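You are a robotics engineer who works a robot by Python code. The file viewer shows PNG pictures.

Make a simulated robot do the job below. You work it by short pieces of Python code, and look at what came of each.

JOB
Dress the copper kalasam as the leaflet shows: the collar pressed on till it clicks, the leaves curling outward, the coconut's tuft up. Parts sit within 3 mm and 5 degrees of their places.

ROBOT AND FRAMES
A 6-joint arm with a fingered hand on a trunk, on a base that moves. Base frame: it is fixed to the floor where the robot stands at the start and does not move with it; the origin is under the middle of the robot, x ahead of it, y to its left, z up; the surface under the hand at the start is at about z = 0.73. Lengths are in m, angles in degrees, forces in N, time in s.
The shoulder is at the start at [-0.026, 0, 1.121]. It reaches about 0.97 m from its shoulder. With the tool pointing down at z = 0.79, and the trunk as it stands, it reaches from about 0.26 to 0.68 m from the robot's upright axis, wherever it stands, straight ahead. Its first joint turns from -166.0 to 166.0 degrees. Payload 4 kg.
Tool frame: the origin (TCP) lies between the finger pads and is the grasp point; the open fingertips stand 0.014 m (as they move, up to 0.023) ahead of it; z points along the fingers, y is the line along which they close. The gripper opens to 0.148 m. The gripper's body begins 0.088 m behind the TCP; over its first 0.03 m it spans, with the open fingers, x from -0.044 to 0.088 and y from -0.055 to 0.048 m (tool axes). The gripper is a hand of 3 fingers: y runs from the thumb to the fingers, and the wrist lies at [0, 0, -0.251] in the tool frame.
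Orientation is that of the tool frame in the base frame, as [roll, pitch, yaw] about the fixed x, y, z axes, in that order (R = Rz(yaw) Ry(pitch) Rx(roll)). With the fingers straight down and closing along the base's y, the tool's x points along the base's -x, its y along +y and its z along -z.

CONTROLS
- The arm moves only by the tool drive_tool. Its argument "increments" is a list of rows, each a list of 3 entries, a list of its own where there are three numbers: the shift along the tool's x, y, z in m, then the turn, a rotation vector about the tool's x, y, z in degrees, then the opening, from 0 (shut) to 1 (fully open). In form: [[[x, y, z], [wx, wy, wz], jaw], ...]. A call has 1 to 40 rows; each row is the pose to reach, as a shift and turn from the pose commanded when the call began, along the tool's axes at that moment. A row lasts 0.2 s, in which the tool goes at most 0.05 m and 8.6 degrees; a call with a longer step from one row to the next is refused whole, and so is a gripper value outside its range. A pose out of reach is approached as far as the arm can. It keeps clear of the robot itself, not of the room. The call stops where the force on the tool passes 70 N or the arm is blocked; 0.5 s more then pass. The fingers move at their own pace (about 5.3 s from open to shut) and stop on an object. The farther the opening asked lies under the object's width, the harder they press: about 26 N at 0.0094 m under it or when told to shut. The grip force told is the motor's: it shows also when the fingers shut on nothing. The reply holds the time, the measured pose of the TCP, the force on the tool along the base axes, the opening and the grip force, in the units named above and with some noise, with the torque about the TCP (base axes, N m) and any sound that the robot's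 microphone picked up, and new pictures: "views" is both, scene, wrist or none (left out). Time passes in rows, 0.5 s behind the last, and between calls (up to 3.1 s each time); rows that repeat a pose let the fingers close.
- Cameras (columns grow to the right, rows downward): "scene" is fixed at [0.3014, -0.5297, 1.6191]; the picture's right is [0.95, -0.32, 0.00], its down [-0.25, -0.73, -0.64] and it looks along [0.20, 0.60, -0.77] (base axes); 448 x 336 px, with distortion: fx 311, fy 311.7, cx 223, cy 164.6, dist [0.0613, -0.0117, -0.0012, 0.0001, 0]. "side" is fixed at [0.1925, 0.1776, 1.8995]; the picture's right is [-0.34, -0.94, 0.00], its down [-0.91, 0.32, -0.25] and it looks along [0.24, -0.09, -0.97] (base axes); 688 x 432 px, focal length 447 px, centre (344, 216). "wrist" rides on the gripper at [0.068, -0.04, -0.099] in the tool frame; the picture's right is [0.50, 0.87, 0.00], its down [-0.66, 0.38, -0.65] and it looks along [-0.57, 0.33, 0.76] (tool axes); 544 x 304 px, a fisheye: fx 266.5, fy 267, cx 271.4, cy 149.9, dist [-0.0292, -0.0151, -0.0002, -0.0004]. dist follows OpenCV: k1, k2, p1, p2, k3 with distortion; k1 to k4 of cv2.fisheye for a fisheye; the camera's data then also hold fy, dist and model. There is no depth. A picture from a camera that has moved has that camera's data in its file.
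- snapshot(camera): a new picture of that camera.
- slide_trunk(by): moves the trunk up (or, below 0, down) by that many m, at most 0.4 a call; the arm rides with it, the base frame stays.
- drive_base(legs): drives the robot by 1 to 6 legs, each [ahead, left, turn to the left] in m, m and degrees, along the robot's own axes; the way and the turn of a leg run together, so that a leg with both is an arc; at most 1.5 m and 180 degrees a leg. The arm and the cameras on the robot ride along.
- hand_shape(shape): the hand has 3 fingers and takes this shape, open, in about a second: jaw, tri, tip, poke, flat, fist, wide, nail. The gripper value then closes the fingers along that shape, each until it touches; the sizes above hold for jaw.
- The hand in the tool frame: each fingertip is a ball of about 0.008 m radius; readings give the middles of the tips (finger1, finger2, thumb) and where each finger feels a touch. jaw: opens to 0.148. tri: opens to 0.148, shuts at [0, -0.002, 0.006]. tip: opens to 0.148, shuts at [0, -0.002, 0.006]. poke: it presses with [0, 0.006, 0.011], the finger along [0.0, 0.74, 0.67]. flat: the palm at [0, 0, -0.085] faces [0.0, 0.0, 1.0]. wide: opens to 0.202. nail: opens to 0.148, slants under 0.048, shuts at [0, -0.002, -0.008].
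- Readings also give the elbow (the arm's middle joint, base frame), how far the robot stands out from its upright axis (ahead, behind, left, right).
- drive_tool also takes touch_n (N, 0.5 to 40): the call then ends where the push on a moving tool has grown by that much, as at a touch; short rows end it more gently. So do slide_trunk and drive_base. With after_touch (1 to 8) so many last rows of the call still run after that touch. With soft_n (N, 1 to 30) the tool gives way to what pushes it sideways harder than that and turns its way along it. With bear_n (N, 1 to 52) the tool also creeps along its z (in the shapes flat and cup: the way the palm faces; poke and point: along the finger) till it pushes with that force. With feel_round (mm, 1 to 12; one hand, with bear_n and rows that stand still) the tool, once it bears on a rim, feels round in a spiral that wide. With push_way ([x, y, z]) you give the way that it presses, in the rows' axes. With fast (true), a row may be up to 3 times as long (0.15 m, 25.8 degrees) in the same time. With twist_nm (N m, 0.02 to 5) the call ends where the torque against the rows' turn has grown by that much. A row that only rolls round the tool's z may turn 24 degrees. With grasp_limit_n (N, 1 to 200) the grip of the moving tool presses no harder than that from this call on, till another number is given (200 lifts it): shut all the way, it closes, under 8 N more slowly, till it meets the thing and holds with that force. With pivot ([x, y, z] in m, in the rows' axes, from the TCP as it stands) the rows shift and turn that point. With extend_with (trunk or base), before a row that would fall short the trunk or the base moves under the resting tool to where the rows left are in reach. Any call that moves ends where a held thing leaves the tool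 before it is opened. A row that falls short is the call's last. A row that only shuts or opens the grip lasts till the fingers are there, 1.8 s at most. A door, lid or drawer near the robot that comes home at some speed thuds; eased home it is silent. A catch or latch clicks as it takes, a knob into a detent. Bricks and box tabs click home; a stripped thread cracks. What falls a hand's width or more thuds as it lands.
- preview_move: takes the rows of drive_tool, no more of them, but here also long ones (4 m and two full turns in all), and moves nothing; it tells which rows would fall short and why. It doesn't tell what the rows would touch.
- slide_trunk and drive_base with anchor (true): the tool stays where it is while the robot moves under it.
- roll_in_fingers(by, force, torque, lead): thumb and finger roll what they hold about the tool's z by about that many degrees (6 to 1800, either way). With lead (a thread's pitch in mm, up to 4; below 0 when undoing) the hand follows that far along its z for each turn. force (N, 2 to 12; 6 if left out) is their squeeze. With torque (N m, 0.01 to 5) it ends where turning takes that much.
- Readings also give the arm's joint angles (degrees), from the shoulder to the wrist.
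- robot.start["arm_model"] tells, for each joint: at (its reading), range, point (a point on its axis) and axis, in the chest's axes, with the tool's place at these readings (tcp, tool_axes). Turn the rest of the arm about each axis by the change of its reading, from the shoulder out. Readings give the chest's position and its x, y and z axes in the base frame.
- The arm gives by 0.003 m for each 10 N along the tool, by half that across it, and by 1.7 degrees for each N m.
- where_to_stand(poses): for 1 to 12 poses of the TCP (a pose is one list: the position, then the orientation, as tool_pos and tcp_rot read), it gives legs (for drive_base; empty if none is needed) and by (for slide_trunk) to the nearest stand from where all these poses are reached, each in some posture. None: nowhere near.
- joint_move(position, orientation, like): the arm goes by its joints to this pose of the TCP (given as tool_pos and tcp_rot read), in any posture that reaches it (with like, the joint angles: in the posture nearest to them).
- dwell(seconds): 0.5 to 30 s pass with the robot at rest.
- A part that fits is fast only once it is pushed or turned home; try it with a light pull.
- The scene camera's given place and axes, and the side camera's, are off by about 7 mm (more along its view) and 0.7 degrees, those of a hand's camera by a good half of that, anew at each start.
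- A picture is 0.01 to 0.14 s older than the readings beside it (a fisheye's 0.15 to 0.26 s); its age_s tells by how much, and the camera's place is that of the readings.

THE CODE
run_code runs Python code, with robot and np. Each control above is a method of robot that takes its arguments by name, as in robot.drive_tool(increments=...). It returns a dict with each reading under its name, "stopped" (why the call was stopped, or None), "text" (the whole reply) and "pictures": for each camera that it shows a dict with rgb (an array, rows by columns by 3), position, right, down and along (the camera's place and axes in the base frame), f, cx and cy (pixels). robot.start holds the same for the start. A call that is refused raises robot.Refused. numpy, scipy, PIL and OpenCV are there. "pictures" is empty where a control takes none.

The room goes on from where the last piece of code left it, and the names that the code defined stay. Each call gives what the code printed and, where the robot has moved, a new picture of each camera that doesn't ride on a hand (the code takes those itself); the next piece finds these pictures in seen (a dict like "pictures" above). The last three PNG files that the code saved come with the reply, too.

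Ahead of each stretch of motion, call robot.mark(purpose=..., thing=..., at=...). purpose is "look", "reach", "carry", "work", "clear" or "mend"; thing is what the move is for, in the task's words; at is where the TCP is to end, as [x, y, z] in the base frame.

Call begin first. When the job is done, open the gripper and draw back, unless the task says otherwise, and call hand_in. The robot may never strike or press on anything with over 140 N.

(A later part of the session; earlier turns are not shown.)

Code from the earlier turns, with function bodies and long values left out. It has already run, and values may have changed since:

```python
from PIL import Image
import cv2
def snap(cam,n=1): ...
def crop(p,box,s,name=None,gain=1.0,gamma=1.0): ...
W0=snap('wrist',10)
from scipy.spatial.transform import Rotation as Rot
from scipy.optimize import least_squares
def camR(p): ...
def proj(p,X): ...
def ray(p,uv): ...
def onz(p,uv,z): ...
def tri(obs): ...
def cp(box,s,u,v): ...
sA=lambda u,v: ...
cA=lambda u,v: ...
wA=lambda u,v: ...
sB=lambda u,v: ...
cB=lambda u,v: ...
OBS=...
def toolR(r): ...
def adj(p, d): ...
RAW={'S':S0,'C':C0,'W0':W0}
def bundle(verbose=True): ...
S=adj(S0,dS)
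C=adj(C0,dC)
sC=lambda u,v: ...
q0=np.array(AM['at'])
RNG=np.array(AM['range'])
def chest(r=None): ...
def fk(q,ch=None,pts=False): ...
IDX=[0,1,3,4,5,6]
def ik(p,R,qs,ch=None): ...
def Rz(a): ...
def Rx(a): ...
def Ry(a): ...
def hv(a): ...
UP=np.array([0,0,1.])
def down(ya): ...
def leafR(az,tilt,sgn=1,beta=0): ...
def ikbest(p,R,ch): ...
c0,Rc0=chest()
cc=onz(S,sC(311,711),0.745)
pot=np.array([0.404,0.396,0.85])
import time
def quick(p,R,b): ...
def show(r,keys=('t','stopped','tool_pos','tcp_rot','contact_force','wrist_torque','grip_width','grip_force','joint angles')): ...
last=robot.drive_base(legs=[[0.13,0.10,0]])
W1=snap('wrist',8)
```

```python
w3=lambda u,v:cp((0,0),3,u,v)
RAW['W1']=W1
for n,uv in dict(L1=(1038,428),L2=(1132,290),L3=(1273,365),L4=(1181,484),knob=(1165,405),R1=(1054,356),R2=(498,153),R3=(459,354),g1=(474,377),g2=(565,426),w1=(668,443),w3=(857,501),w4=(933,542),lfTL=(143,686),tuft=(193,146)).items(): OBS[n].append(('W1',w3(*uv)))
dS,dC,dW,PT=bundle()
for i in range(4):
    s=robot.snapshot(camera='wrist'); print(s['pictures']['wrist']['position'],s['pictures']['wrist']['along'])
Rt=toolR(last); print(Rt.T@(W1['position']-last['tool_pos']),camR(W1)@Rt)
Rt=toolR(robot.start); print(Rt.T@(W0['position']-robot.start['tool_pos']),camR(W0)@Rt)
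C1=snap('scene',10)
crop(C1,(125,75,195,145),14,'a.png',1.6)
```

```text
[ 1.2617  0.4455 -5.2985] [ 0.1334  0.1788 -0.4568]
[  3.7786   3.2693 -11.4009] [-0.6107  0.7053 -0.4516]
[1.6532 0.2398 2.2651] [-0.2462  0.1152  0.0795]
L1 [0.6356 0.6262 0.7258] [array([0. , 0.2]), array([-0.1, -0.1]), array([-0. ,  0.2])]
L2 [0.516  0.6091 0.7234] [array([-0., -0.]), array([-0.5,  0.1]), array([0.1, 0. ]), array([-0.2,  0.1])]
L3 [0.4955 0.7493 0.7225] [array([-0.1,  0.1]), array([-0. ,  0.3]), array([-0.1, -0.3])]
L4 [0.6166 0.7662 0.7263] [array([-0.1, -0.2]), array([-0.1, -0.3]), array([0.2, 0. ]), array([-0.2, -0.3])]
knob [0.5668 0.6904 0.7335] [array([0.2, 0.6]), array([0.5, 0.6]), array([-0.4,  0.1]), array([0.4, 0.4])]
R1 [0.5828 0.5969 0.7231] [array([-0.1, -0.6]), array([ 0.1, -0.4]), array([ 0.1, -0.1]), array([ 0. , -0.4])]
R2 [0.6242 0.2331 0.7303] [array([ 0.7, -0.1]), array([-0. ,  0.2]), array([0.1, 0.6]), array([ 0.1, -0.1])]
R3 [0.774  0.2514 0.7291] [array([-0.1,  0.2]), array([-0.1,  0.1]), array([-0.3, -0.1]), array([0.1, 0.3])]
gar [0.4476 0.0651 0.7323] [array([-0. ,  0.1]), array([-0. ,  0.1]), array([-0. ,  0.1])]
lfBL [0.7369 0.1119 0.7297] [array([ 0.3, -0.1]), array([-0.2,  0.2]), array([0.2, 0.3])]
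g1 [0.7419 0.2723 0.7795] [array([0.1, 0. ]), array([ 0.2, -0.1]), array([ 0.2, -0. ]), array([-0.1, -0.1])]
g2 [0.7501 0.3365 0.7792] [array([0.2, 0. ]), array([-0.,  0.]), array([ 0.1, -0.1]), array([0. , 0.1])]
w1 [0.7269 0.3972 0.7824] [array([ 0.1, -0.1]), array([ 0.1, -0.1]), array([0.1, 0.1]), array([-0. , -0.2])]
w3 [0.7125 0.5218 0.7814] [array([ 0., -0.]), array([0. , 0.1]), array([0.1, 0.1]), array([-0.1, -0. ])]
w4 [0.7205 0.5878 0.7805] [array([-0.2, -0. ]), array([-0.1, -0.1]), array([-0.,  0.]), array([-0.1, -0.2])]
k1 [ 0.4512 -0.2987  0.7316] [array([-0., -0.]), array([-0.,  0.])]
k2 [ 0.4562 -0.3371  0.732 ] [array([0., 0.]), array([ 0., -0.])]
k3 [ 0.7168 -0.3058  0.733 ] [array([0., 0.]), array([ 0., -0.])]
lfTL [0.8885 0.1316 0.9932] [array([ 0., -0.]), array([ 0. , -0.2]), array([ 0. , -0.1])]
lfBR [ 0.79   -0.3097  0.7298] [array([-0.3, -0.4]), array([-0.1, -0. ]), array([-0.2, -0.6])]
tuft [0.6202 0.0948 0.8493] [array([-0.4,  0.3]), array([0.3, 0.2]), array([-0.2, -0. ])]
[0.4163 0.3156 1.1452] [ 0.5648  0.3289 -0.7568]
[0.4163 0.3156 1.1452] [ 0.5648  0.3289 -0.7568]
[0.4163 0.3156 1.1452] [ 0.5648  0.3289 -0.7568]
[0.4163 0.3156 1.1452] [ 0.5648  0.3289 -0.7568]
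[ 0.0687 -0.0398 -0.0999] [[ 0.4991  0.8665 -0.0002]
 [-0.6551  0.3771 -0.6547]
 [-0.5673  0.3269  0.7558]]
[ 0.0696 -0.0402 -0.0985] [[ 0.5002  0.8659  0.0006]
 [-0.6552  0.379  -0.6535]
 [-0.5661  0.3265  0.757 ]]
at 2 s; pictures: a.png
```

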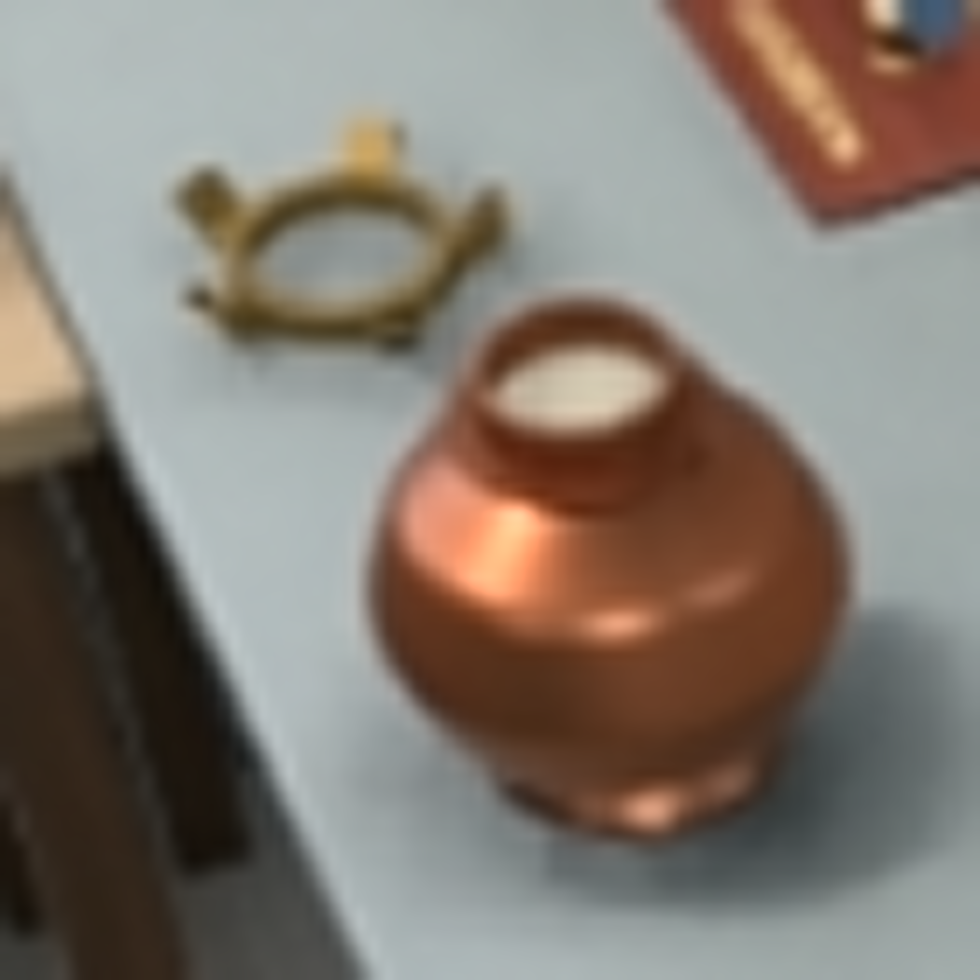

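```python
from scipy.interpolate import CubicSpline
from scipy.spatial.transform import Slerp
CMD=[np.array(last['tool_pos']),down(90.2)]; JAW=1.0
def rel(poses,jaws):
    p0,R0=CMD
    return [[(R0.T@(p-p0)).tolist(),np.degrees(Rot.from_matrix(R0.T@R).as_rotvec()).tolist(),float(j)] for (p,R),j in zip(poses,jaws)]
def retime(dense,v=0.04,w=7.0,ramp=2.0):
    ps=np.array([d[0] for d in dense]); Rs=Rot.from_matrix([d[1] for d in dense])
    dl=np.linalg.norm(np.diff(ps,axis=0),axis=1)/v; da=np.degrees((Rs[:-1].inv()*Rs[1:]).magnitude())/w
    s=np.r_[0,np.cumsum(np.maximum(np.maximum(dl,da),1e-9))]; n=int(np.ceil(s[-1]+ramp))
    t=np.arange(n)+.5; vel=np.minimum(1,np.minimum(t,n-t)/max(ramp,1e-6)); u=np.cumsum(vel); u=np.minimum(u/u[-1]*s[-1],s[-1])
    sl=Slerp(s,Rs)
    return [(np.array([np.interp(x,s,ps[:,k]) for k in range(3)]),sl(x).as_matrix()) for x in u]
def densify(wps,smooth=2,n=12):
    pts=[(np.array(p,float),R) for p,R in wps]
    def mix(a,b,t): return (a[0]*(1-t)+b[0]*t,a[1]@Rot.from_rotvec(Rot.from_matrix(a[1].T@b[1]).as_rotvec()*t).as_matrix())
    for it in range(smooth):
        if len(pts)<3: break
        new=[pts[0]]
        for i in range(1,len(pts)-1):
            la=np.linalg.norm(pts[i][0]-pts[i-1][0])+1e-6; lb=np.linalg.norm(pts[i+1][0]-pts[i][0])+1e-6; c=0.3*min(la,lb)
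            new+=[mix(pts[i],pts[i-1],c/la),mix(pts[i],pts[i+1],c/lb)]
        pts=new+[pts[-1]]
    out=[pts[0]]
    for a,b in zip(pts[:-1],pts[1:]): out+=[mix(a,b,(k+1)/n) for k in range(n)]
    return out
def plan(wps,v=0.04,w=7.0,ramp=2.0,smooth=2): return retime(densify([tuple(CMD)]+list(wps),smooth),v,w,ramp)
def check(poses,step=1,pr=True):
    q=np.array(last['joint angles']); Q=[]
    for p,R in poses:
        q,e,m=ik(p,R,q); Q.append(np.r_[q,e,m])
    Q=np.array(Q)
    if pr: print('rows',len(poses),'max err',Q[:,7].max().round(2),'min margin',Q[:,8].min().round(1),'max dq',np.abs(np.diff(Q[:,:7],axis=0)).max(0).round(0) if len(Q)>1 else '','end',Q[-1,:7].round(0),'min|q6|',np.abs(Q[:,5]).min().round(0))
    return Q
LOG=[]
def run(poses,jaw=None,fuse=True,**kw):
    global last,JAW
    jaws=[JAW if jaw is None else jaw]*len(poses) if not isinstance(jaw,(list,np.ndarray)) else jaw
    last=robot.drive_tool(increments=rel(poses,jaws),**kw); JAW=jaws[-1]
    pm,Rm=np.array(last['tool_pos']),toolR(last)
    print('t',last['t'],'stop',last['stopped'],'pos',pm,'err mm',((pm-poses[-1][0])*1000).round(1),'deg',np.degrees(Rot.from_matrix(Rm@poses[-1][1].T).as_rotvec()).round(2),'F',last['contact_force'],'T',last['wrist_torque'],'w',last['grip_width'],'gf',last['grip_force'])
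    for l in last['text'].split('\n'):
        if l.split(':')[0] not in ('t','tool_pos','tcp_rot','contact_force','wrist_torque','grip_width','grip_force','shape','elbow','trunk travel left (down, up)','robot x, y, heading','stands out','chest axes','chest position'): print('   ',l)
    if last['stopped']: CMD[:]=[pm,Rm]
    else:
        CMD[:]=[poses[-1][0].copy(),poses[-1][1].copy()]
        if fuse:
            CMD[0]=CMD[0]+0.4*(pm-CMD[0]); CMD[1]=Rot.from_rotvec(0.4*Rot.from_matrix(Rm@CMD[1].T).as_rotvec()).as_matrix()@CMD[1]
    LOG.append(last); return last
ps=plan([([0.39,0.57,0.96],down(100)),([0.366,0.622,0.84],down(102.7))])
check(ps); print(robot.preview_move(increments=rel(ps,[1.0]*len(ps)))['text'])
robot.mark(purpose='reach',thing='collar',at=[0.366,0.622,0.745])
run(ps,1.0)
W2=snap('wrist',8); W2['r']=last
crop(W2,(0,0,544,304),3,'a.png',1.4)
```

```text
rows 12 max err 0.0 min margin 40.2 max dq [4. 5. 0. 3. 1. 2. 3.] end [-63.  49.   0.  84. -10.  43. -32.] min|q6| 43.0
every row is in reach
fingertips at the last pose, as now bent (base frame): [[0.287, 0.645, 0.835], [0.426, 0.677, 0.835], [0.384, 0.541, 0.835]]
t 4.7 stop None pos [0.3677 0.6217 0.8414] err mm [ 1.7 -0.3  1.4] deg [-0.1  -0.02 -0.3 ] F [0.0, 0.5, 0.5] T [-0.01, -0.02, -0.03] w 0.1478 gf 0.1
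    fingertips: [[0.0708, 0.0398, 0.0059], [-0.0709, 0.0411, 0.0057], [0.0002, -0.0817, 0.006]]
    joint angles: [-62.9, 49.2, 0.0, 84.1, -10.3, 43.8, -32.1]
    joints allow a turn about the tool's z of: [200.0, -140.0]
at 5 s; pictures: scene, side, a.png
```

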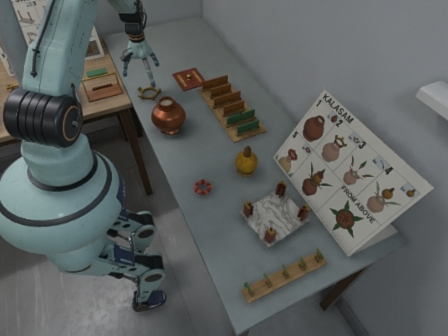

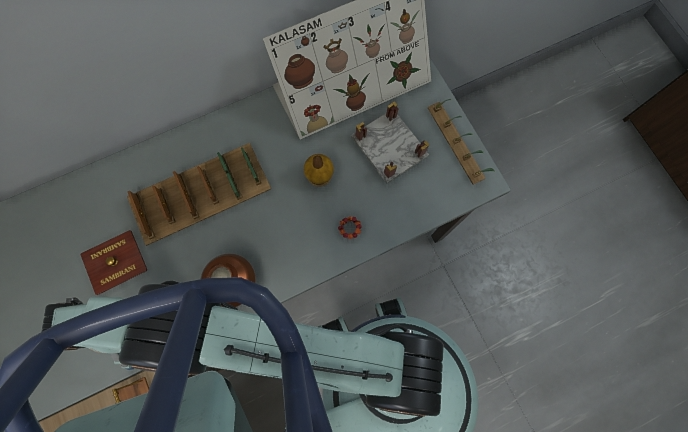

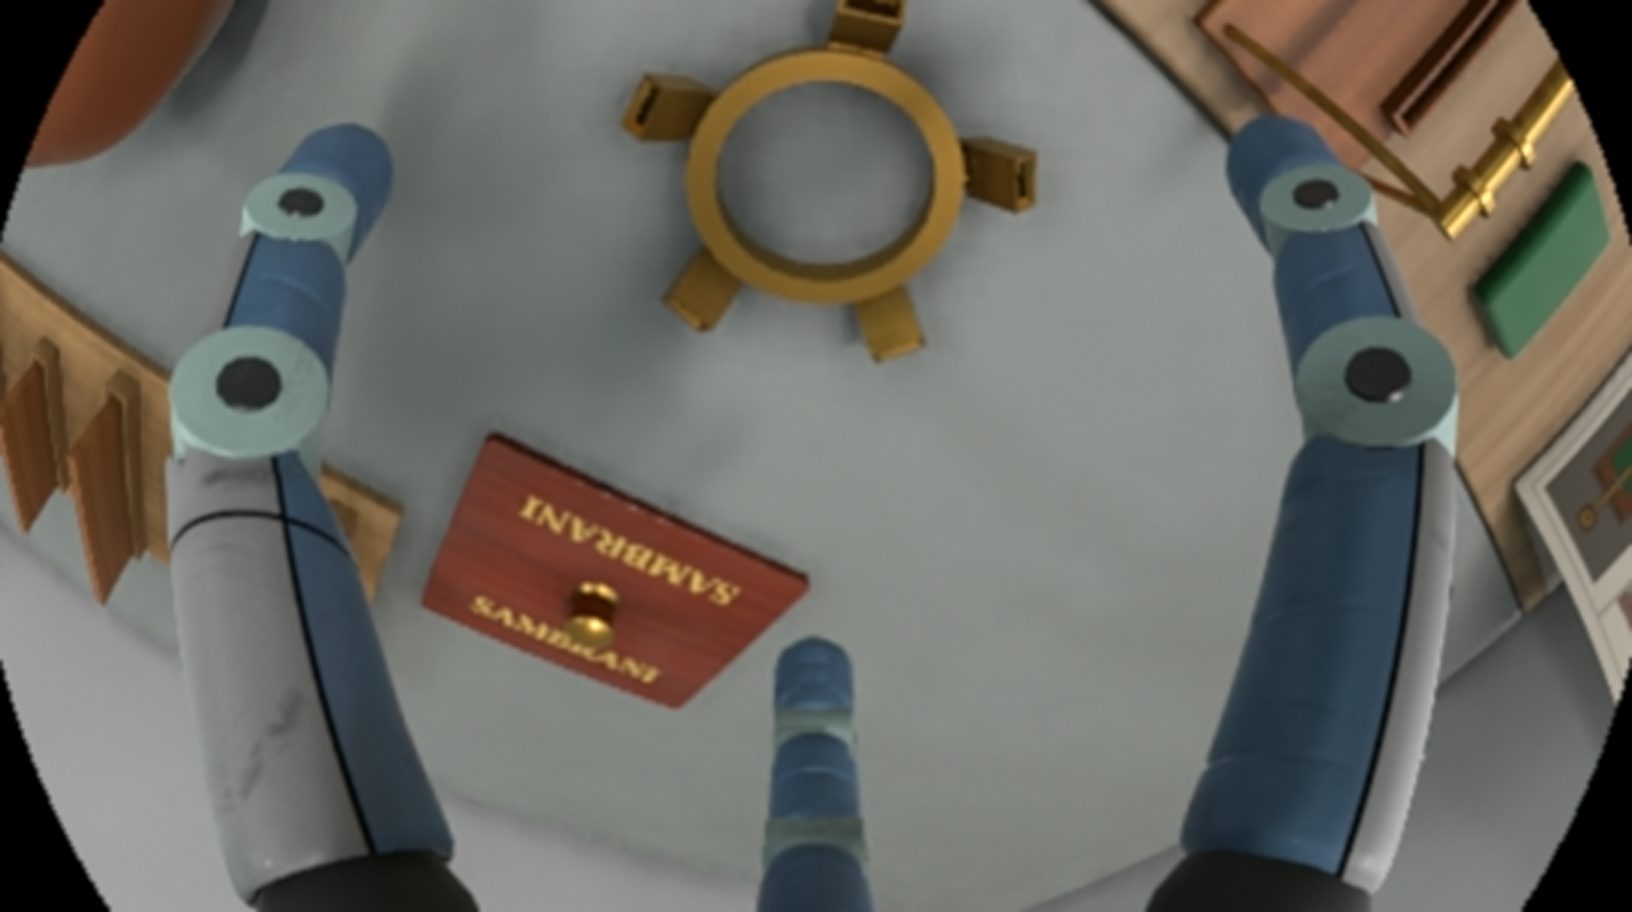

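```python
RAW['W2']=W2
for n,uv in dict(L1=(420,603),L2=(490,438),L3=(809,582),L4=(679,709),knob=(590,622),R1=(404,514),w4=(104,603),w3=(25,533)).items(): OBS[n].append(('W2',w3(*uv)))
OBS.pop('knob')
dS,dC,dW,PT=bundle()
crop(W2,(200,0,352,126),10,'a.png',1.7)
Rt=toolR(last); print(Rt.T@(W2['position']-last['tool_pos']),camR(W2)@Rt)
```

```text
[-2.3428  0.883   3.3875] [ 0.6981  0.1051 -0.5257]
[ 4.3645  2.1595 -3.0185] [-0.2112  1.1039 -1.0684]
[-1.1505  4.3344  4.2675] [-1.0282 -0.2053 -0.3141]
L1 [0.6423 0.62   0.7386] [array([0. , 0.1]), array([-0.3,  0.1]), array([0.1, 0.1]), array([ 0. , -0.1])]
L2 [0.5248 0.6031 0.7344] [array([-0. , -0.1]), array([-0.2,  0.2]), array([-0.2,  0.4]), array([ 0.1, -0.1]), array([ 0., -0.])]
L3 [0.5047 0.7411 0.7329] [array([-0. , -0.1]), array([-0.4,  0.6]), array([ 0.2, -0.3]), array([ 0.1, -0. ])]
L4 [0.6236 0.759  0.738 ] [array([-0.4, -0.2]), array([ 0.1, -0. ]), array([0.2, 0.1]), array([ 0.2, -0.3]), array([-0.2, -0.2])]
R1 [0.5905 0.5913 0.7354] [array([-0.2, -0.6]), array([ 0.3, -0.4]), array([-0. ,  0.3]), array([ 0.3, -0.4]), array([-0. , -0.3])]
R2 [0.633  0.2338 0.7408] [array([ 0.4, -0.2]), array([0.1, 0.2]), array([0.5, 0.8]), array([-0. , -0.3])]
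R3 [0.7802 0.2518 0.7425] [array([-0.3,  0.1]), array([-0. ,  0.1]), array([-0. , -0.1]), array([-0.2,  0.1])]
gar [0.4581 0.0666 0.7406] [array([0.2, 0.3]), array([-0. ,  0.1]), array([-0. ,  0.2])]
lfBL [0.7433 0.1134 0.7431] [array([ 0.4, -0.1]), array([-0.2,  0.2]), array([0.3, 0.3])]
g1 [0.7479 0.2725 0.7916] [array([-0.1, -0. ]), array([ 0.2, -0.1]), array([ 0.4, -0. ]), array([-0.4, -0.2])]
g2 [0.7555 0.3357 0.7917] [array([-0.1,  0. ]), array([0., 0.]), array([ 0.3, -0.1]), array([-0.2,  0. ])]
w1 [0.7322 0.3954 0.7948] [array([-0.1, -0. ]), array([ 0.1, -0.1]), array([0.2, 0.1]), array([-0.2, -0.3])]
w3 [0.7126 0.5132 0.7994] [array([1.2, 0.5]), array([-0.6, -0. ]), array([-0.3,  0.5]), array([-0.7, -0.5]), array([49. , 38.3])]
w4 [0.7209 0.5777 0.798 ] [array([1.1, 0.3]), array([-0.5, -0.1]), array([-0.5,  0.4]), array([-0.6, -0.5]), array([57. , 37.4])]
k1 [ 0.4631 -0.2931  0.7396] [array([-0., -0.]), array([-0.,  0.])]
k2 [ 0.4681 -0.3311  0.7401] [array([0., 0.]), array([ 0., -0.])]
k3 [ 0.7252 -0.2991  0.7448] [array([-0., -0.]), array([-0.,  0.])]
lfTL [0.8907 0.1341 1.0038] [array([-0., -0.]), array([ 0. , -0.2]), array([-0. , -0.2])]
lfBR [ 0.7968 -0.3028  0.744 ] [array([-0.1, -0.6]), array([-0.1, -0.1]), array([-0. , -0.5])]
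tuft [0.6281 0.0973 0.8573] [array([-0.6,  0.4]), array([0.5, 0.2]), array([-0.2, -0. ])]
[ 0.0696 -0.0401 -0.0981] [[ 0.5012  0.8653  0.0006]
 [-0.6555  0.3801 -0.6527]
 [-0.5649  0.3267  0.7577]]
at 5 s; pictures: a.png
```

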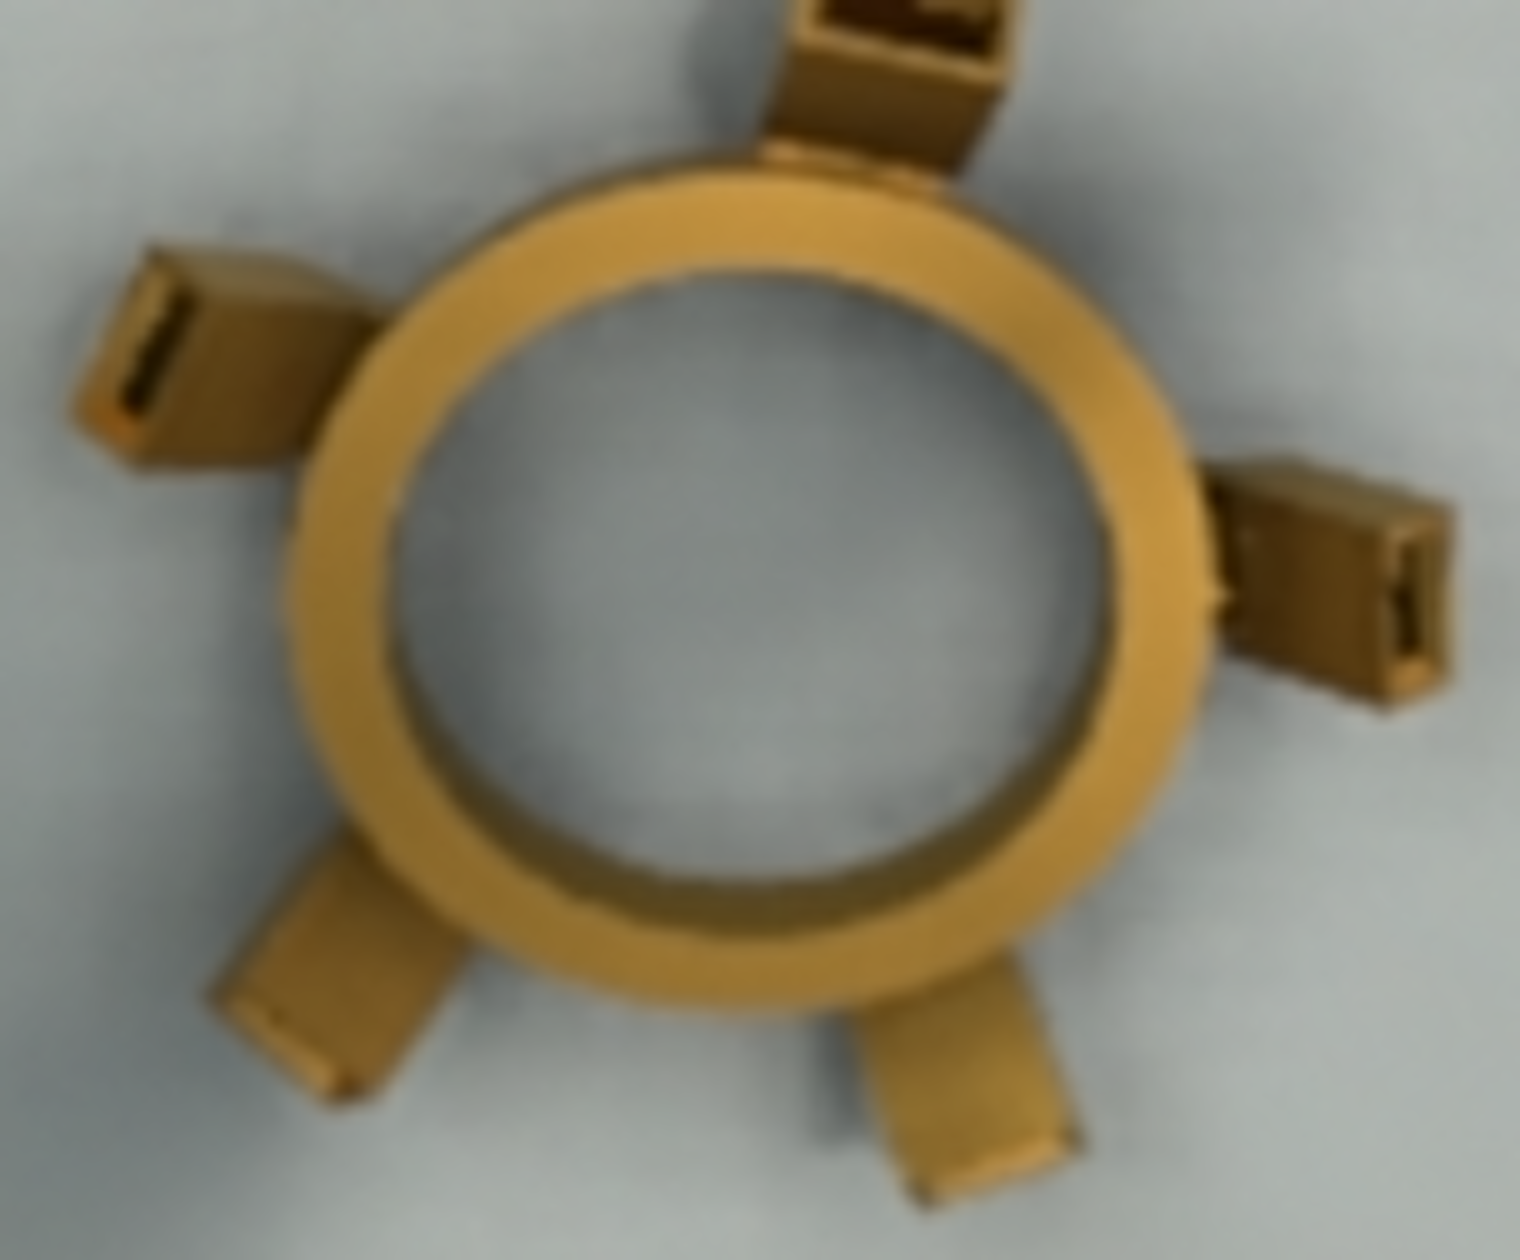

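```python
for n in ('w3','w4'): OBS[n]=[o for o in OBS[n] if o[0]!='W2']
# nominal wrist camera in tool frame
WT=dict(W0); WT.update(position=np.array([0.0685,-0.0396,-0.099]),right=np.array([.5,.8660,0]),down=np.array([-0.6553,0.3783,-0.6538]),along=np.array([-0.5662,0.3269,0.7567]))
TIPS=[([0.0002,-0.0817,0.006],[(350,124),(380,136),(393,165),(388,196)]),([0.0708,0.0398,0.0059],[(1270,117),(1240,130),(1228,160),(1234,188)]),([-0.0709,0.0411,0.0057],[(814,637),(790,645),(840,647),(778,665),(852,668)])]
wc=lambda u,v:cp((200,0),10,u,v)
def circ(c,r,n=180): a=np.linspace(0,2*np.pi,n+1); return np.array(c)+r*np.stack([np.cos(a),np.sin(a),0*a],1)
def cres(p,uvs,c,r):
    out=[]
    for uv in uvs:
        X=onz(p,uv,c[2]); d=X-c; Y=c+d/np.linalg.norm(d)*r
        t=np.cross(UP,d); a=proj(p,[Y,Y+t*.01]); tt=a[1]-a[0]; tt/=np.linalg.norm(tt); e=uv-a[0]; out.append(e[0]*tt[1]-e[1]*tt[0])
    return out
def sock(M,k,su,sw,depth=0):
    az=M['ph']+72*k; t=np.radians(M['tilt']); a=np.cos(t)*UP+np.sin(t)*hv(az); n=np.cos(t)*hv(az)-np.sin(t)*UP; w=hv(az+90)
    return np.array([M['cx'],M['cy'],M['cz']])+hv(az)*M['rs']+UP*M['zs']+n*su*M['ht']+w*sw*M['hw']-a*depth
M0=dict(cx=.368,cy=.635,cz=.735,Ro=.037,Ri=.029,h=.008,ph=-5.3,rs=.052,zs=.015,tilt=38,ht=.004,hw=.008,px=.409,py=.402,pz=.855,pRo=.029,pRi=.026,lz=.84,lR=.038)
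# sockets: k=4 left(282), k=3 top(210), k=2 right(138), k=1 lower right(66), k=0 lower left
SOCK=[('W2',4,1,-1,wc(150,243)),('W2',4,1,1,wc(68,412)),('W2',4,-1,1,wc(133,474)),('W2',4,-1,-1,wc(215,292)),
('W2',3,-1,1,wc(789,44)),('W2',3,-1,-1,wc(1008,88)),
('W2',2,1,1,wc(1457,508)),('W2',2,1,-1,wc(1450,690)),('W2',2,-1,-1,wc(1380,716)),('W2',2,-1,1,wc(1385,527)),
('W2',1,1,1,wc(1086,1150)),('W2',1,1,-1,wc(922,1212)),('W2',0,1,-1,wc(204,998)),('W2',0,1,1,wc(335,1110)),('W2',0,-1,1,wc(378,1092))]
EDGE=[('W2',4,-1,1,wc(290,467)),('W2',4,1,-1,wc(295,258)),('W2',4,-1,-1,wc(370,322)),('W2',2,-1,-1,wc(1225,645)),('W2',2,1,1,wc(1290,455)),('W2',1,-1,1,wc(1012,960)),('W2',1,-1,-1,wc(853,1020)),('W2',0,-1,1,wc(472,945)),('W2',3,-1,1,wc(762,135)),('W2',3,-1,-1,wc(965,175))]
CIRC=[('W2','co',[wc(*q) for q in [(283,600),(300,730),(560,980),(740,1015),(1100,870),(1190,720),(1150,370),(1040,245),(740,172),(560,215),(440,285)]]),
('W2','ci',[wc(*q) for q in [(390,590),(440,410),(570,300),(750,268),(930,310),(1060,430),(1117,610),(1050,800),(900,910),(750,940),(580,900),(440,770)]]),
('W2','cb',[wc(*q) for q in [(750,877),(600,852),(900,850)]]),
('S','co',[sC(*q) for q in [(190,745),(235,615),(380,603),(434,715),(330,835)]]),
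('W0','po',[wA(*q) for q in [(1165,686),(1115,672),(1225,668),(1262,630),(1277,590),(1078,610)]]),
('W0','pi',[wA(*q) for q in [(1088,600),(1115,545),(1185,517),(1240,535),(1263,580)]]),
('W0','pl',[wA(*q) for q in [(1165,448),(1100,468),(1058,515),(1230,465)]]),
('W1','pl',[w3(*q) for q in [(1010,77),(960,58),(930,25),(1070,60),(1105,20)]]),
('W1','pi',[w3(*q) for q in [(1025,50),(985,35),(967,10),(1065,38),(1090,8)]]),
('C','po',[cp((125,75),14,*q) for q in [(580,294),(520,310),(640,308),(478,365)]]),
('S','pi',[sC(*q) for q in [(880,392),(830,370),(940,368),(974,300)]]),
]
LEVEL=[['L1','L2','L3','L4'],['R1','R2','R3'],['k1','k2','k3'],['lfBL','lfBR']]
def circdef(M,k):
    c=np.array([M['cx'],M['cy'],M['cz']]); p=np.array([M['px'],M['py'],M['pz']])
    return {'co':(c,M['Ro']),'ci':(c,M['Ri']),'cb':(c-UP*M['h'],M['Ri']),'po':(p,M['pRo']),'pi':(p,M['pRi']),'pl':(np.r_[p[:2],M['lz']],M['lR'])}[k]
def lres(p,A,B,uv):
    a=proj(p,[A+(B-A)*t for t in np.linspace(0,1,7)]); i=min(np.argmin(np.linalg.norm(a-uv,axis=1)),5); t=a[i+1]-a[i]; t/=np.linalg.norm(t); e=uv-a[i]; return e[0]*t[1]-e[1]*t[0]
EXTRA=[]
def bundle2(verbose=True):
    names=list(OBS); X0=[tri([(RAW[c],uv) for c,uv in OBS[n]])[0] for n in names]; ws=[k for k in RAW if k[0]=='W']; mk=list(M0)
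    n1=19+6*len(ws); n2=n1+len(mk)
    def un(x):
        cs={k:adj(p,x[0:6] if k[0]=='S' else x[6:12] if k[0]=='C' else x[12:18]+x[19+6*ws.index(k):25+6*ws.index(k)]) for k,p in RAW.items()}
        return cs,dict(zip(mk,x[n1:n2])),{n:x[n2+3*i:n2+3*i+3] for i,n in enumerate(names)}
    def res(x,parts=False):
        cs,M,PT=un(x); R={}
        R['pts']=np.concatenate([(proj(cs[c],PT[n])[0]-uv)/0.4 for n in names for c,uv in OBS[n]])
        sg=np.array([.004,.004,.007]+[np.radians(.5)]*3)
        R['prior']=np.r_[x[:6]/sg,x[6:12]/sg,x[12:18]/(sg*.55),(x[18]-.008)/.001]
        R['view']=x[19:n1]/np.tile([.0006]*3+[np.radians(.1)]*3,len(ws))
        wt=adj(WT,x[12:18]); r=[]
        for c,uvs in TIPS:
            d=np.array(c)-wt['position']; L=np.linalg.norm(d)
            for uv in uvs: r.append((np.arccos(ray(wt,w3(*uv))@d/L)-np.arcsin(x[18]/L))*266/0.7)
        R['tips']=np.array(r)
        R['level']=np.array([(PT[n][2]-np.mean([PT[m][2] for m in g]))/.0003 for g in LEVEL for n in g])
        R['sock']=np.concatenate([(proj(cs[c],sock(M,k,a,b))[0]-uv)/0.4 for c,k,a,b,uv in SOCK])
        R['edge']=np.array([lres(cs[c],sock(M,k,a,b),sock(M,k,a,b,.02),uv)/0.4 for c,k,a,b,uv in EDGE])
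        R['circ']=np.concatenate([cres(cs[c],uvs,*circdef(M,k)) for c,k,uvs in CIRC])/0.4
        for i,f in enumerate(EXTRA): R['x%d'%i]=np.array(f(cs,M,PT,wt))
        return R if parts else np.concatenate(list(R.values()))
    x0=np.r_[np.zeros(18),.008,np.zeros(6*len(ws)),list(M0.values()),np.ravel(X0)]
    s=least_squares(res,x0,x_scale='jac',loss='soft_l1',f_scale=1.5,max_nfev=25); x=s.x; cs,M,PT=un(x)
    sd=np.sqrt(np.diag(np.linalg.pinv(s.jac.T@s.jac)))
    if verbose:
        for j in range(3): print(x[6*j:6*j+3]*1000,np.degrees(x[6*j+3:6*j+6]))
        print('sd wrist',sd[12:15]*1000,np.degrees(sd[15:18]),'tip r',x[18])
        print({k:(round(float(np.sqrt(np.mean(v**2))),2),round(float(np.abs(v).max()),1)) for k,v in res(x,True).items()})
        print({k:(round(float(M[k]),4),round(float(e),4)) for k,e in zip(mk,sd[n1:n2])})
        print({n:PT[n].round(4).tolist() for n in names})
    return x[:6],x[6:12],x[12:18],PT,M,cs
t=time.time(); dS,dC,dW,PT,M,CS=bundle2(); print(time.time()-t)
```

```text
[-1.6508 -2.1461 15.2243] [ 0.0258  0.1305 -0.4344]
[ 2.3519  1.8657 11.9427] [-0.355   0.6361 -0.4786]
[0.2878 2.2565 4.2763] [-0.1668  0.0602  0.2532]
sd wrist [0.3832 0.5564 0.5988] [0.1341 0.129  0.1061] tip r 0.007749163156218333
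{'pts': (0.59, 1.8), 'prior': (0.92, 2.2), 'view': (0.79, 1.7), 'tips': (0.85, 1.8), 'level': (0.27, 0.6), 'sock': (0.7, 1.6), 'edge': (1.39, 3.5), 'circ': (1.28, 3.6)}
{'cx': (0.3702, 0.0012), 'cy': (0.6291, 0.0013), 'cz': (0.732, 0.0036), 'Ro': (0.0386, 0.0006), 'Ri': (0.0305, 0.0005), 'h': (0.011, 0.0007), 'ph': (-5.6045, 0.1699), 'rs': (0.054, 0.0009), 'zs': (0.0082, 0.0004), 'tilt': (36.3595, 1.1323), 'ht': (0.0043, 0.0002), 'hw': (0.008, 0.0002), 'px': (0.4085, 0.0008), 'py': (0.3987, 0.0009), 'pz': (0.8602, 0.0019), 'pRo': (0.0279, 0.0005), 'pRi': (0.0248, 0.0002), 'lz': (0.8465, 0.002), 'lR': (0.0379, 0.0003)}
{'L1': [0.6314, 0.6174, 0.7353], 'L2': [0.5141, 0.6004, 0.7351], 'L3': [0.494, 0.7349, 0.7352], 'L4': [0.6133, 0.7544, 0.7353], 'R1': [0.5787, 0.5886, 0.7351], 'R2': [0.6216, 0.2339, 0.7354], 'R3': [0.7676, 0.2516, 0.7354], 'gar': [0.4475, 0.0696, 0.7397], 'lfBL': [0.7296, 0.1153, 0.7384], 'g1': [0.7349, 0.2721, 0.7869], 'g2': [0.7427, 0.3347, 0.7869], 'w1': [0.72, 0.3938, 0.7904], 'w3': [0.7055, 0.5149, 0.7903], 'w4': [0.7132, 0.579, 0.7897], 'k1': [0.4511, -0.2854, 0.7414], 'k2': [0.456, -0.3229, 0.7414], 'k3': [0.71, -0.2921, 0.7415], 'lfTL': [0.8784, 0.1345, 0.9947], 'lfBR': [0.7807, -0.2959, 0.7384], 'tuft': [0.6165, 0.0984, 0.8544]}
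21.31947422027588
at 5 s; pictures: none, as the robot has not moved
```

```python
W2b=snap('wrist',8)
print(W2['position'],W2b['position'],W2['along'],W2b['along'],W2['right'],W2b['right'])
g=lambda p,b:cv2.cvtColor(p['rgbf'].astype(np.float32),cv2.COLOR_RGB2GRAY)[b[1]:b[3],b[0]:b[2]]
def shift(p,q,b):
    w=np.eye(2,3,dtype=np.float32); cc,w=cv2.findTransformECC(g(p,b),g(q,b),w,cv2.MOTION_TRANSLATION); return w[:,2]
print(shift(W2,W2b,(200,0,352,126)),shift(W2,W2b,(135,140,250,240)))
s=robot.snapshot(camera='wrist'); print(s['taken'],s['pictures']['wrist']['age_s'])
crop(W2b,(100,130,280,245),8,'a.png',1.7)
```

```text
[0.3083 0.5678 0.9396] [0.3083 0.5678 0.9396] [ 0.4819  0.4391 -0.7583] [ 0.4819  0.4391 -0.7583] [-0.6753  0.7375 -0.0021] [-0.6753  0.7375 -0.0021]
[ 0.0044 -0.004 ] [0.0013 0.0038]
 0.236
at 5 s; pictures: a.png
```

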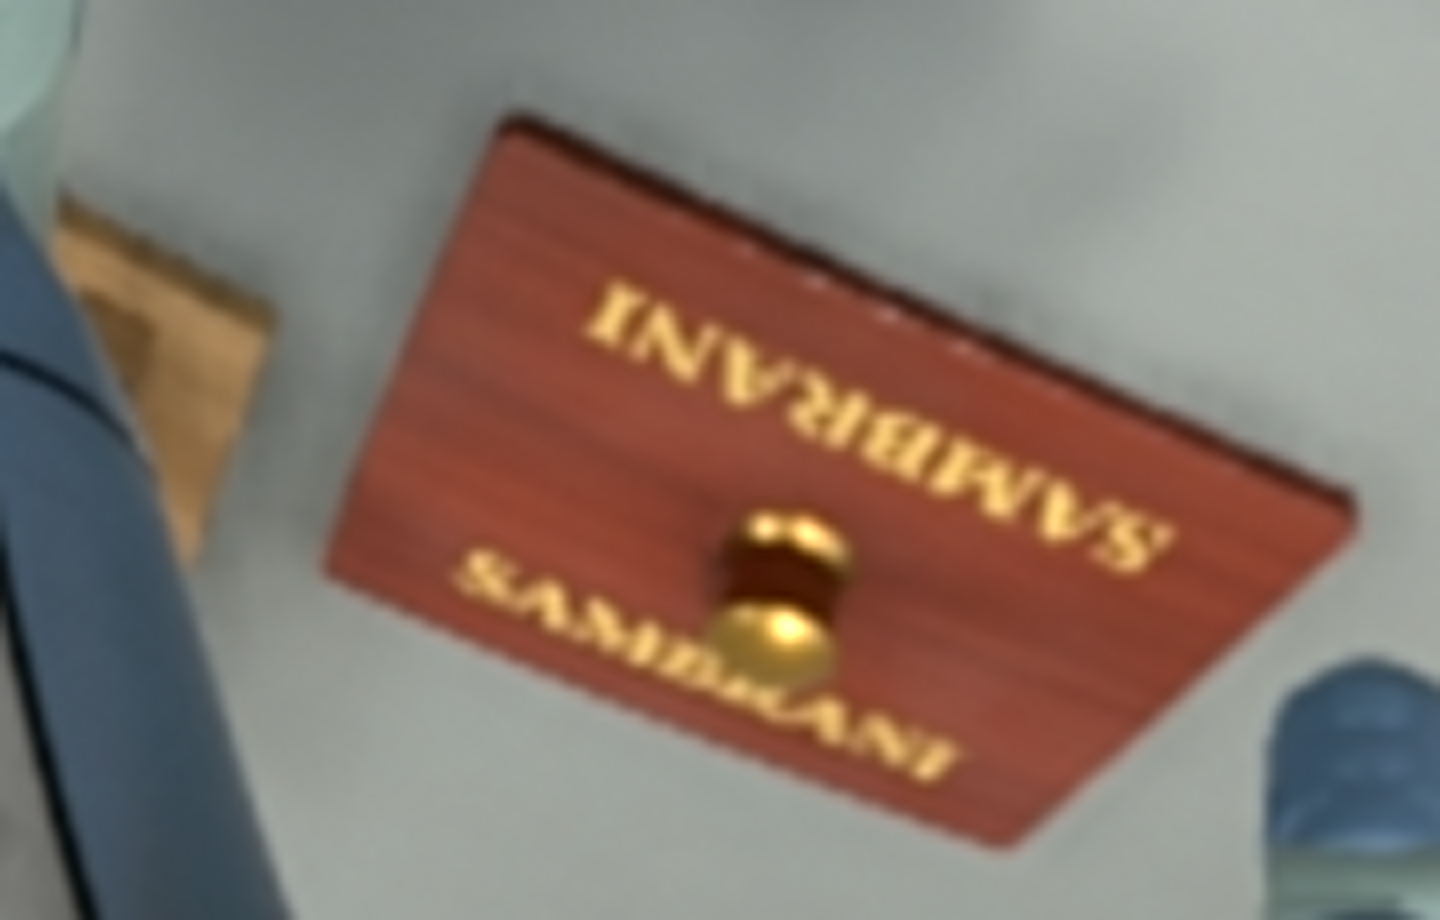

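```python
for i in range(8):
    p=snap('wrist',1); print(p['age_s'],shift(W2,p,(200,0,352,126)),end=' | ')
print()
wd=lambda u,v:cp((100,130),8,u,v)
for n,uv in dict(L1=(320,574),L2=(497,127),L3=(1366,518),L4=(1008,858),R1=(275,328)).items():
    OBS[n]=[o for o in OBS[n] if o[0]!='W2']+[('W2',wd(*uv))]
def ex_table(cs,M,PT,wt):
    zt=M['cz']-M['h']; A=np.r_[PT['L2'][:2],zt]; B=np.r_[PT['L3'][:2],zt]
    return [lres(cs['W2'],A,B,wd(700,190))/.4,lres(cs['W2'],A,B,wd(1200,425))/.4,(PT['k1'][2]-PT['R1'][2])/.001,(PT['lfBL'][2]-zt-.002)/.002]
EXTRA[:]=[ex_table]
import inspect
VS={'W0':(0.002,0.2),'W1':(0.002,0.2)}
def bundle2(verbose=True,nfev=20):
    names=list(OBS); X0=[tri([(RAW[c],uv) for c,uv in OBS[n]])[0] for n in names]; ws=[k for k in RAW if k[0]=='W']; mk=list(M0)
    n1=19+6*len(ws); n2=n1+len(mk); vs=np.concatenate([[VS.get(k,(.0006,.1))[0]]*3+[np.radians(VS.get(k,(.0006,.1))[1])]*3 for k in ws])
    def un(x):
        cs={k:adj(p,x[0:6] if k[0]=='S' else x[6:12] if k[0]=='C' else x[12:18]+x[19+6*ws.index(k):25+6*ws.index(k)]) for k,p in RAW.items()}
        return cs,dict(zip(mk,x[n1:n2])),{n:x[n2+3*i:n2+3*i+3] for i,n in enumerate(names)}
    def res(x,parts=False):
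        cs,M,PT=un(x); R={}
        R['pts']=np.concatenate([(proj(cs[c],PT[n])[0]-uv)/0.4 for n in names for c,uv in OBS[n]])
        sg=np.array([.004,.004,.009]+[np.radians(.5)]*3)
        R['prior']=np.r_[x[:6]/sg,x[6:12]/sg,x[12:18]/(sg*.55),(x[18]-.008)/.001]
        R['view']=x[19:n1]/vs
        wt=adj(WT,x[12:18]); r=[]
        for c,uvs in TIPS:
            d=np.array(c)-wt['position']; L=np.linalg.norm(d)
            for uv in uvs: r.append((np.arccos(ray(wt,w3(*uv))@d/L)-np.arcsin(x[18]/L))*266/0.7)
        R['tips']=np.array(r)
        R['level']=np.array([(PT[n][2]-np.mean([PT[m][2] for m in g]))/.0003 for g in LEVEL for n in g])
        R['sock']=np.concatenate([(proj(cs[c],sock(M,k,a,b))[0]-uv)/0.5 for c,k,a,b,uv in SOCK])
        R['edge']=np.array([lres(cs[c],sock(M,k,a,b),sock(M,k,a,b,.02),uv)/0.5 for c,k,a,b,uv in EDGE])
        R['circ']=np.concatenate([cres(cs[c],uvs,*circdef(M,k)) for c,k,uvs in CIRC])/0.6
        for i,f in enumerate(EXTRA): R['x%d'%i]=np.array(f(cs,M,PT,wt))
        return R if parts else np.concatenate(list(R.values()))
    x0=np.r_[np.zeros(18),.008,np.zeros(6*len(ws)),list(M0.values()),np.ravel(X0)]
    s=least_squares(res,x0,x_scale='jac',max_nfev=nfev); x=s.x; cs,M,PT=un(x)
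    sd=np.sqrt(np.diag(np.linalg.pinv(s.jac.T@s.jac)))
    if verbose:
        for j in range(3): print(x[6*j:6*j+3]*1000,np.degrees(x[6*j+3:6*j+6]))
        for j,k in enumerate(ws): print(k,camR(RAW[k]).T@x[19+6*j:22+6*j]*1000,np.degrees(x[22+6*j:25+6*j]))
        print('sd wrist',sd[12:15]*1000,np.degrees(sd[15:18]),'tip r',x[18])
        print({k:(round(float(np.sqrt(np.mean(v**2))),2),round(float(np.abs(v).max()),1)) for k,v in res(x,True).items()})
        print({k:(round(float(M[k]),4),round(float(e),4)) for k,e in zip(mk,sd[n1:n2])})
        print({n:PT[n].round(4).tolist() for n in names})
        for c,k,uvs in CIRC: print(c,k,np.round(cres(cs[c],uvs,*circdef(M,k)),1))
    return x[:6],x[6:12],x[12:18],PT,M,cs
dS,dC,dW,PT,M,CS=bundle2()
```

```text
0.236 [-0.004 -0.015] | 0.236 [-0.0058 -0.0067] | 0.236 [-0.0136  0.0015] | 0.236 [-0.0075 -0.0004] | 0.236 [ 0.001  -0.0085] | 0.236 [-0.0203  0.0024] | 0.236 [0.0071 0.0041] | 0.236 [-0.0033 -0.0103] | 
[-2.1566 -0.54   11.0531] [ 0.0893  0.2386 -0.3812]
[5.0209 5.1149 0.9765] [-0.399   0.5493 -0.3854]
[0.1346 1.702  5.1549] [-0.1727  0.0982  0.2614]
W0 [0.2146 0.7034 0.3419] [0.0179 0.0455 0.1417]
W1 [-1.6665 -0.5901  0.1256] [ 0.1269 -0.0466  0.0086]
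W2 [0.0124 0.0702 0.0788] [0.0156 0.0097 0.0235]
sd wrist [0.3958 0.507  0.5427] [0.1324 0.1385 0.0999] tip r 0.008139396806786457
{'pts': (0.47, 1.5), 'prior': (0.78, 1.3), 'view': (0.34, 0.7), 'tips': (0.64, 1.3), 'level': (0.2, 0.5), 'sock': (0.59, 1.3), 'edge': (1.05, 2.5), 'circ': (0.87, 2.0), 'x0': (0.53, 0.8)}
{'cx': (0.368, 0.0007), 'cy': (0.6266, 0.0009), 'cz': (0.7389, 0.0018), 'Ro': (0.0371, 0.0003), 'Ri': (0.0292, 0.0002), 'h': (0.0102, 0.0008), 'ph': (-5.5072, 0.165), 'rs': (0.0517, 0.0004), 'zs': (0.0081, 0.0005), 'tilt': (36.8834, 1.1334), 'ht': (0.0042, 0.0002), 'hw': (0.0076, 0.0001), 'px': (0.4083, 0.001), 'py': (0.3986, 0.0012), 'pz': (0.8589, 0.0022), 'pRo': (0.028, 0.0006), 'pRi': (0.0247, 0.0003), 'lz': (0.8458, 0.0024), 'lR': (0.0377, 0.0004)}
{'L1': [0.6318, 0.6176, 0.7341], 'L2': [0.514, 0.5996, 0.7341], 'L3': [0.4941, 0.736, 0.7339], 'L4': [0.6139, 0.7546, 0.7342], 'R1': [0.5794, 0.5887, 0.7324], 'R2': [0.6223, 0.2332, 0.7325], 'R3': [0.7692, 0.2507, 0.7324], 'gar': [0.4478, 0.0678, 0.7342], 'lfBL': [0.7334, 0.1134, 0.7314], 'g1': [0.7373, 0.2713, 0.7828], 'g2': [0.7452, 0.3344, 0.7829], 'w1': [0.7222, 0.394, 0.7867], 'w3': [0.7073, 0.5157, 0.7871], 'w4': [0.715, 0.58, 0.7867], 'k1': [0.4514, -0.2916, 0.7323], 'k2': [0.4564, -0.3296, 0.7323], 'k3': [0.714, -0.2988, 0.7324], 'lfTL': [0.8822, 0.1323, 0.9924], 'lfBR': [0.7847, -0.3026, 0.7314], 'tuft': [0.6178, 0.0962, 0.8509]}
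W2 co [ 0.  -0.7  0.1  0.2  0.2  0.5 -0.2 -1.2  0.4  0.9  0.7]
W2 ci [ 0.8 -0.7 -0.9  0.1  0.1  0.6  0.2 -0.3 -0.3 -0.4 -0.1  0.8]
W2 cb [ 0.4 -0.1 -0.1]
S co [-0.4 -1.1  0.  -0.3 -0.5]
W0 po [-0.6  0.  -0.4  0.1  0.   0.7]
W0 pi [ 0.2 -0.5 -0.5 -0.   0.5]
W0 pl [-0.6 -0.7  0.8  1.2]
W1 pl [-0.9 -0.5 -0.1  0.3  0.5]
W1 pi [-0.   0.   0.7  0.5 -0.1]
C po [-0.4 -0.3 -0.1  0.4]
S pi [-0.9 -0.3 -0.5 -0.1]
at 5 s; pictures: none, as the robot has not moved
```

```python
def retime(dense,v=0.04,w=7.0,ramp=2.0):
    ps=np.array([d[0] for d in dense]); Rs=Rot.from_matrix([d[1] for d in dense])
    dl=np.linalg.norm(np.diff(ps,axis=0),axis=1)/v; da=np.degrees((Rs[:-1].inv()*Rs[1:]).magnitude())/w
    s=np.r_[0,np.cumsum(np.maximum(np.maximum(dl,da),1e-9))]; n=max(1,int(np.ceil(s[-1]+1.5*ramp)))
    t=np.arange(n)+.5; ss=lambda x:(lambda y:y*y*(3-2*y))(np.clip(x,0,1))
    vel=np.minimum(ss(t/ramp),ss((n-t-.3)/(1.6*ramp))) if ramp>0 else np.ones(n)
    u=np.cumsum(vel); u=np.minimum(u/u[-1]*s[-1],s[-1]); sl=Slerp(s,Rs)
    return [(np.array([np.interp(x,s,ps[:,k]) for k in range(3)]),sl(x).as_matrix()) for x in u]
M0.update(M)
azT=M['ph']+288; gp=np.array([M['cx'],M['cy'],0])+hv(azT)*0.0114
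robot.mark(purpose='reach',thing='collar',at=[gp[0],gp[1],0.744])
run(plan([(gp+UP*0.775,down(azT-180))],v=0.012),0.70)
W3=snap('wrist',8); W3['r']=last
def over(p,curves,box=(0,0,544,304),s=3,name='a.png',gain=1.5,pts=()):
    a=np.array(crop(p,box,s,None,gain)); cols=[(255,0,0),(0,255,0),(0,255,255),(255,0,255),(255,255,0)]
    for i,c in enumerate(curves):
        uv=(proj(p,c)-box[:2]+.5)*s-.5; cv2.polylines(a,[np.int32(np.clip(uv,-3000,5000)*16)],False,cols[i%5],1,cv2.LINE_AA,4)
    for c in pts:
        uv=(proj(p,c)[0]-box[:2]+.5)*s-.5; cv2.drawMarker(a,tuple(int(round(x)) for x in uv),(255,255,255),cv2.MARKER_CROSS,10,1)
    Image.fromarray(a).save(name)
def collar_curves(M):
    cv=[circ(*circdef(M,k)) for k in ('co','ci','cb')]
    for k in range(5): cv.append(np.array([sock(M,k,-1,1,.016)]+[sock(M,k,a,b) for a,b in [(-1,1),(1,1),(1,-1),(-1,-1),(-1,1),(-1,-1)]]+[sock(M,k,-1,-1,.016)]))
    return cv
over(adj(W3,dW),collar_curves(M))
crop(W3,(170,0,400,175),7,'b.png',1.7)
```

```text
t 6.8 stop None pos [0.3706 0.6149 0.7739] err mm [ 0.1 -0.5 -1.1] deg [ 0.    0.   -0.09] F [0.3, -0.1, 0.3] T [-0.02, -0.01, 0.0] w 0.1021 gf 0.0
    fingertips: [[0.0515, 0.0304, 0.0065], [-0.0521, 0.0306, 0.0058], [0.0002, -0.0596, 0.006]]
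    joint angles: [-61.6, 55.9, 0.0, 83.4, -11.5, 37.5, -31.8]
    joints allow a turn about the tool's z of: [200.0, -140.0]
at 7 s; pictures: scene, side, a.png, b.png
```

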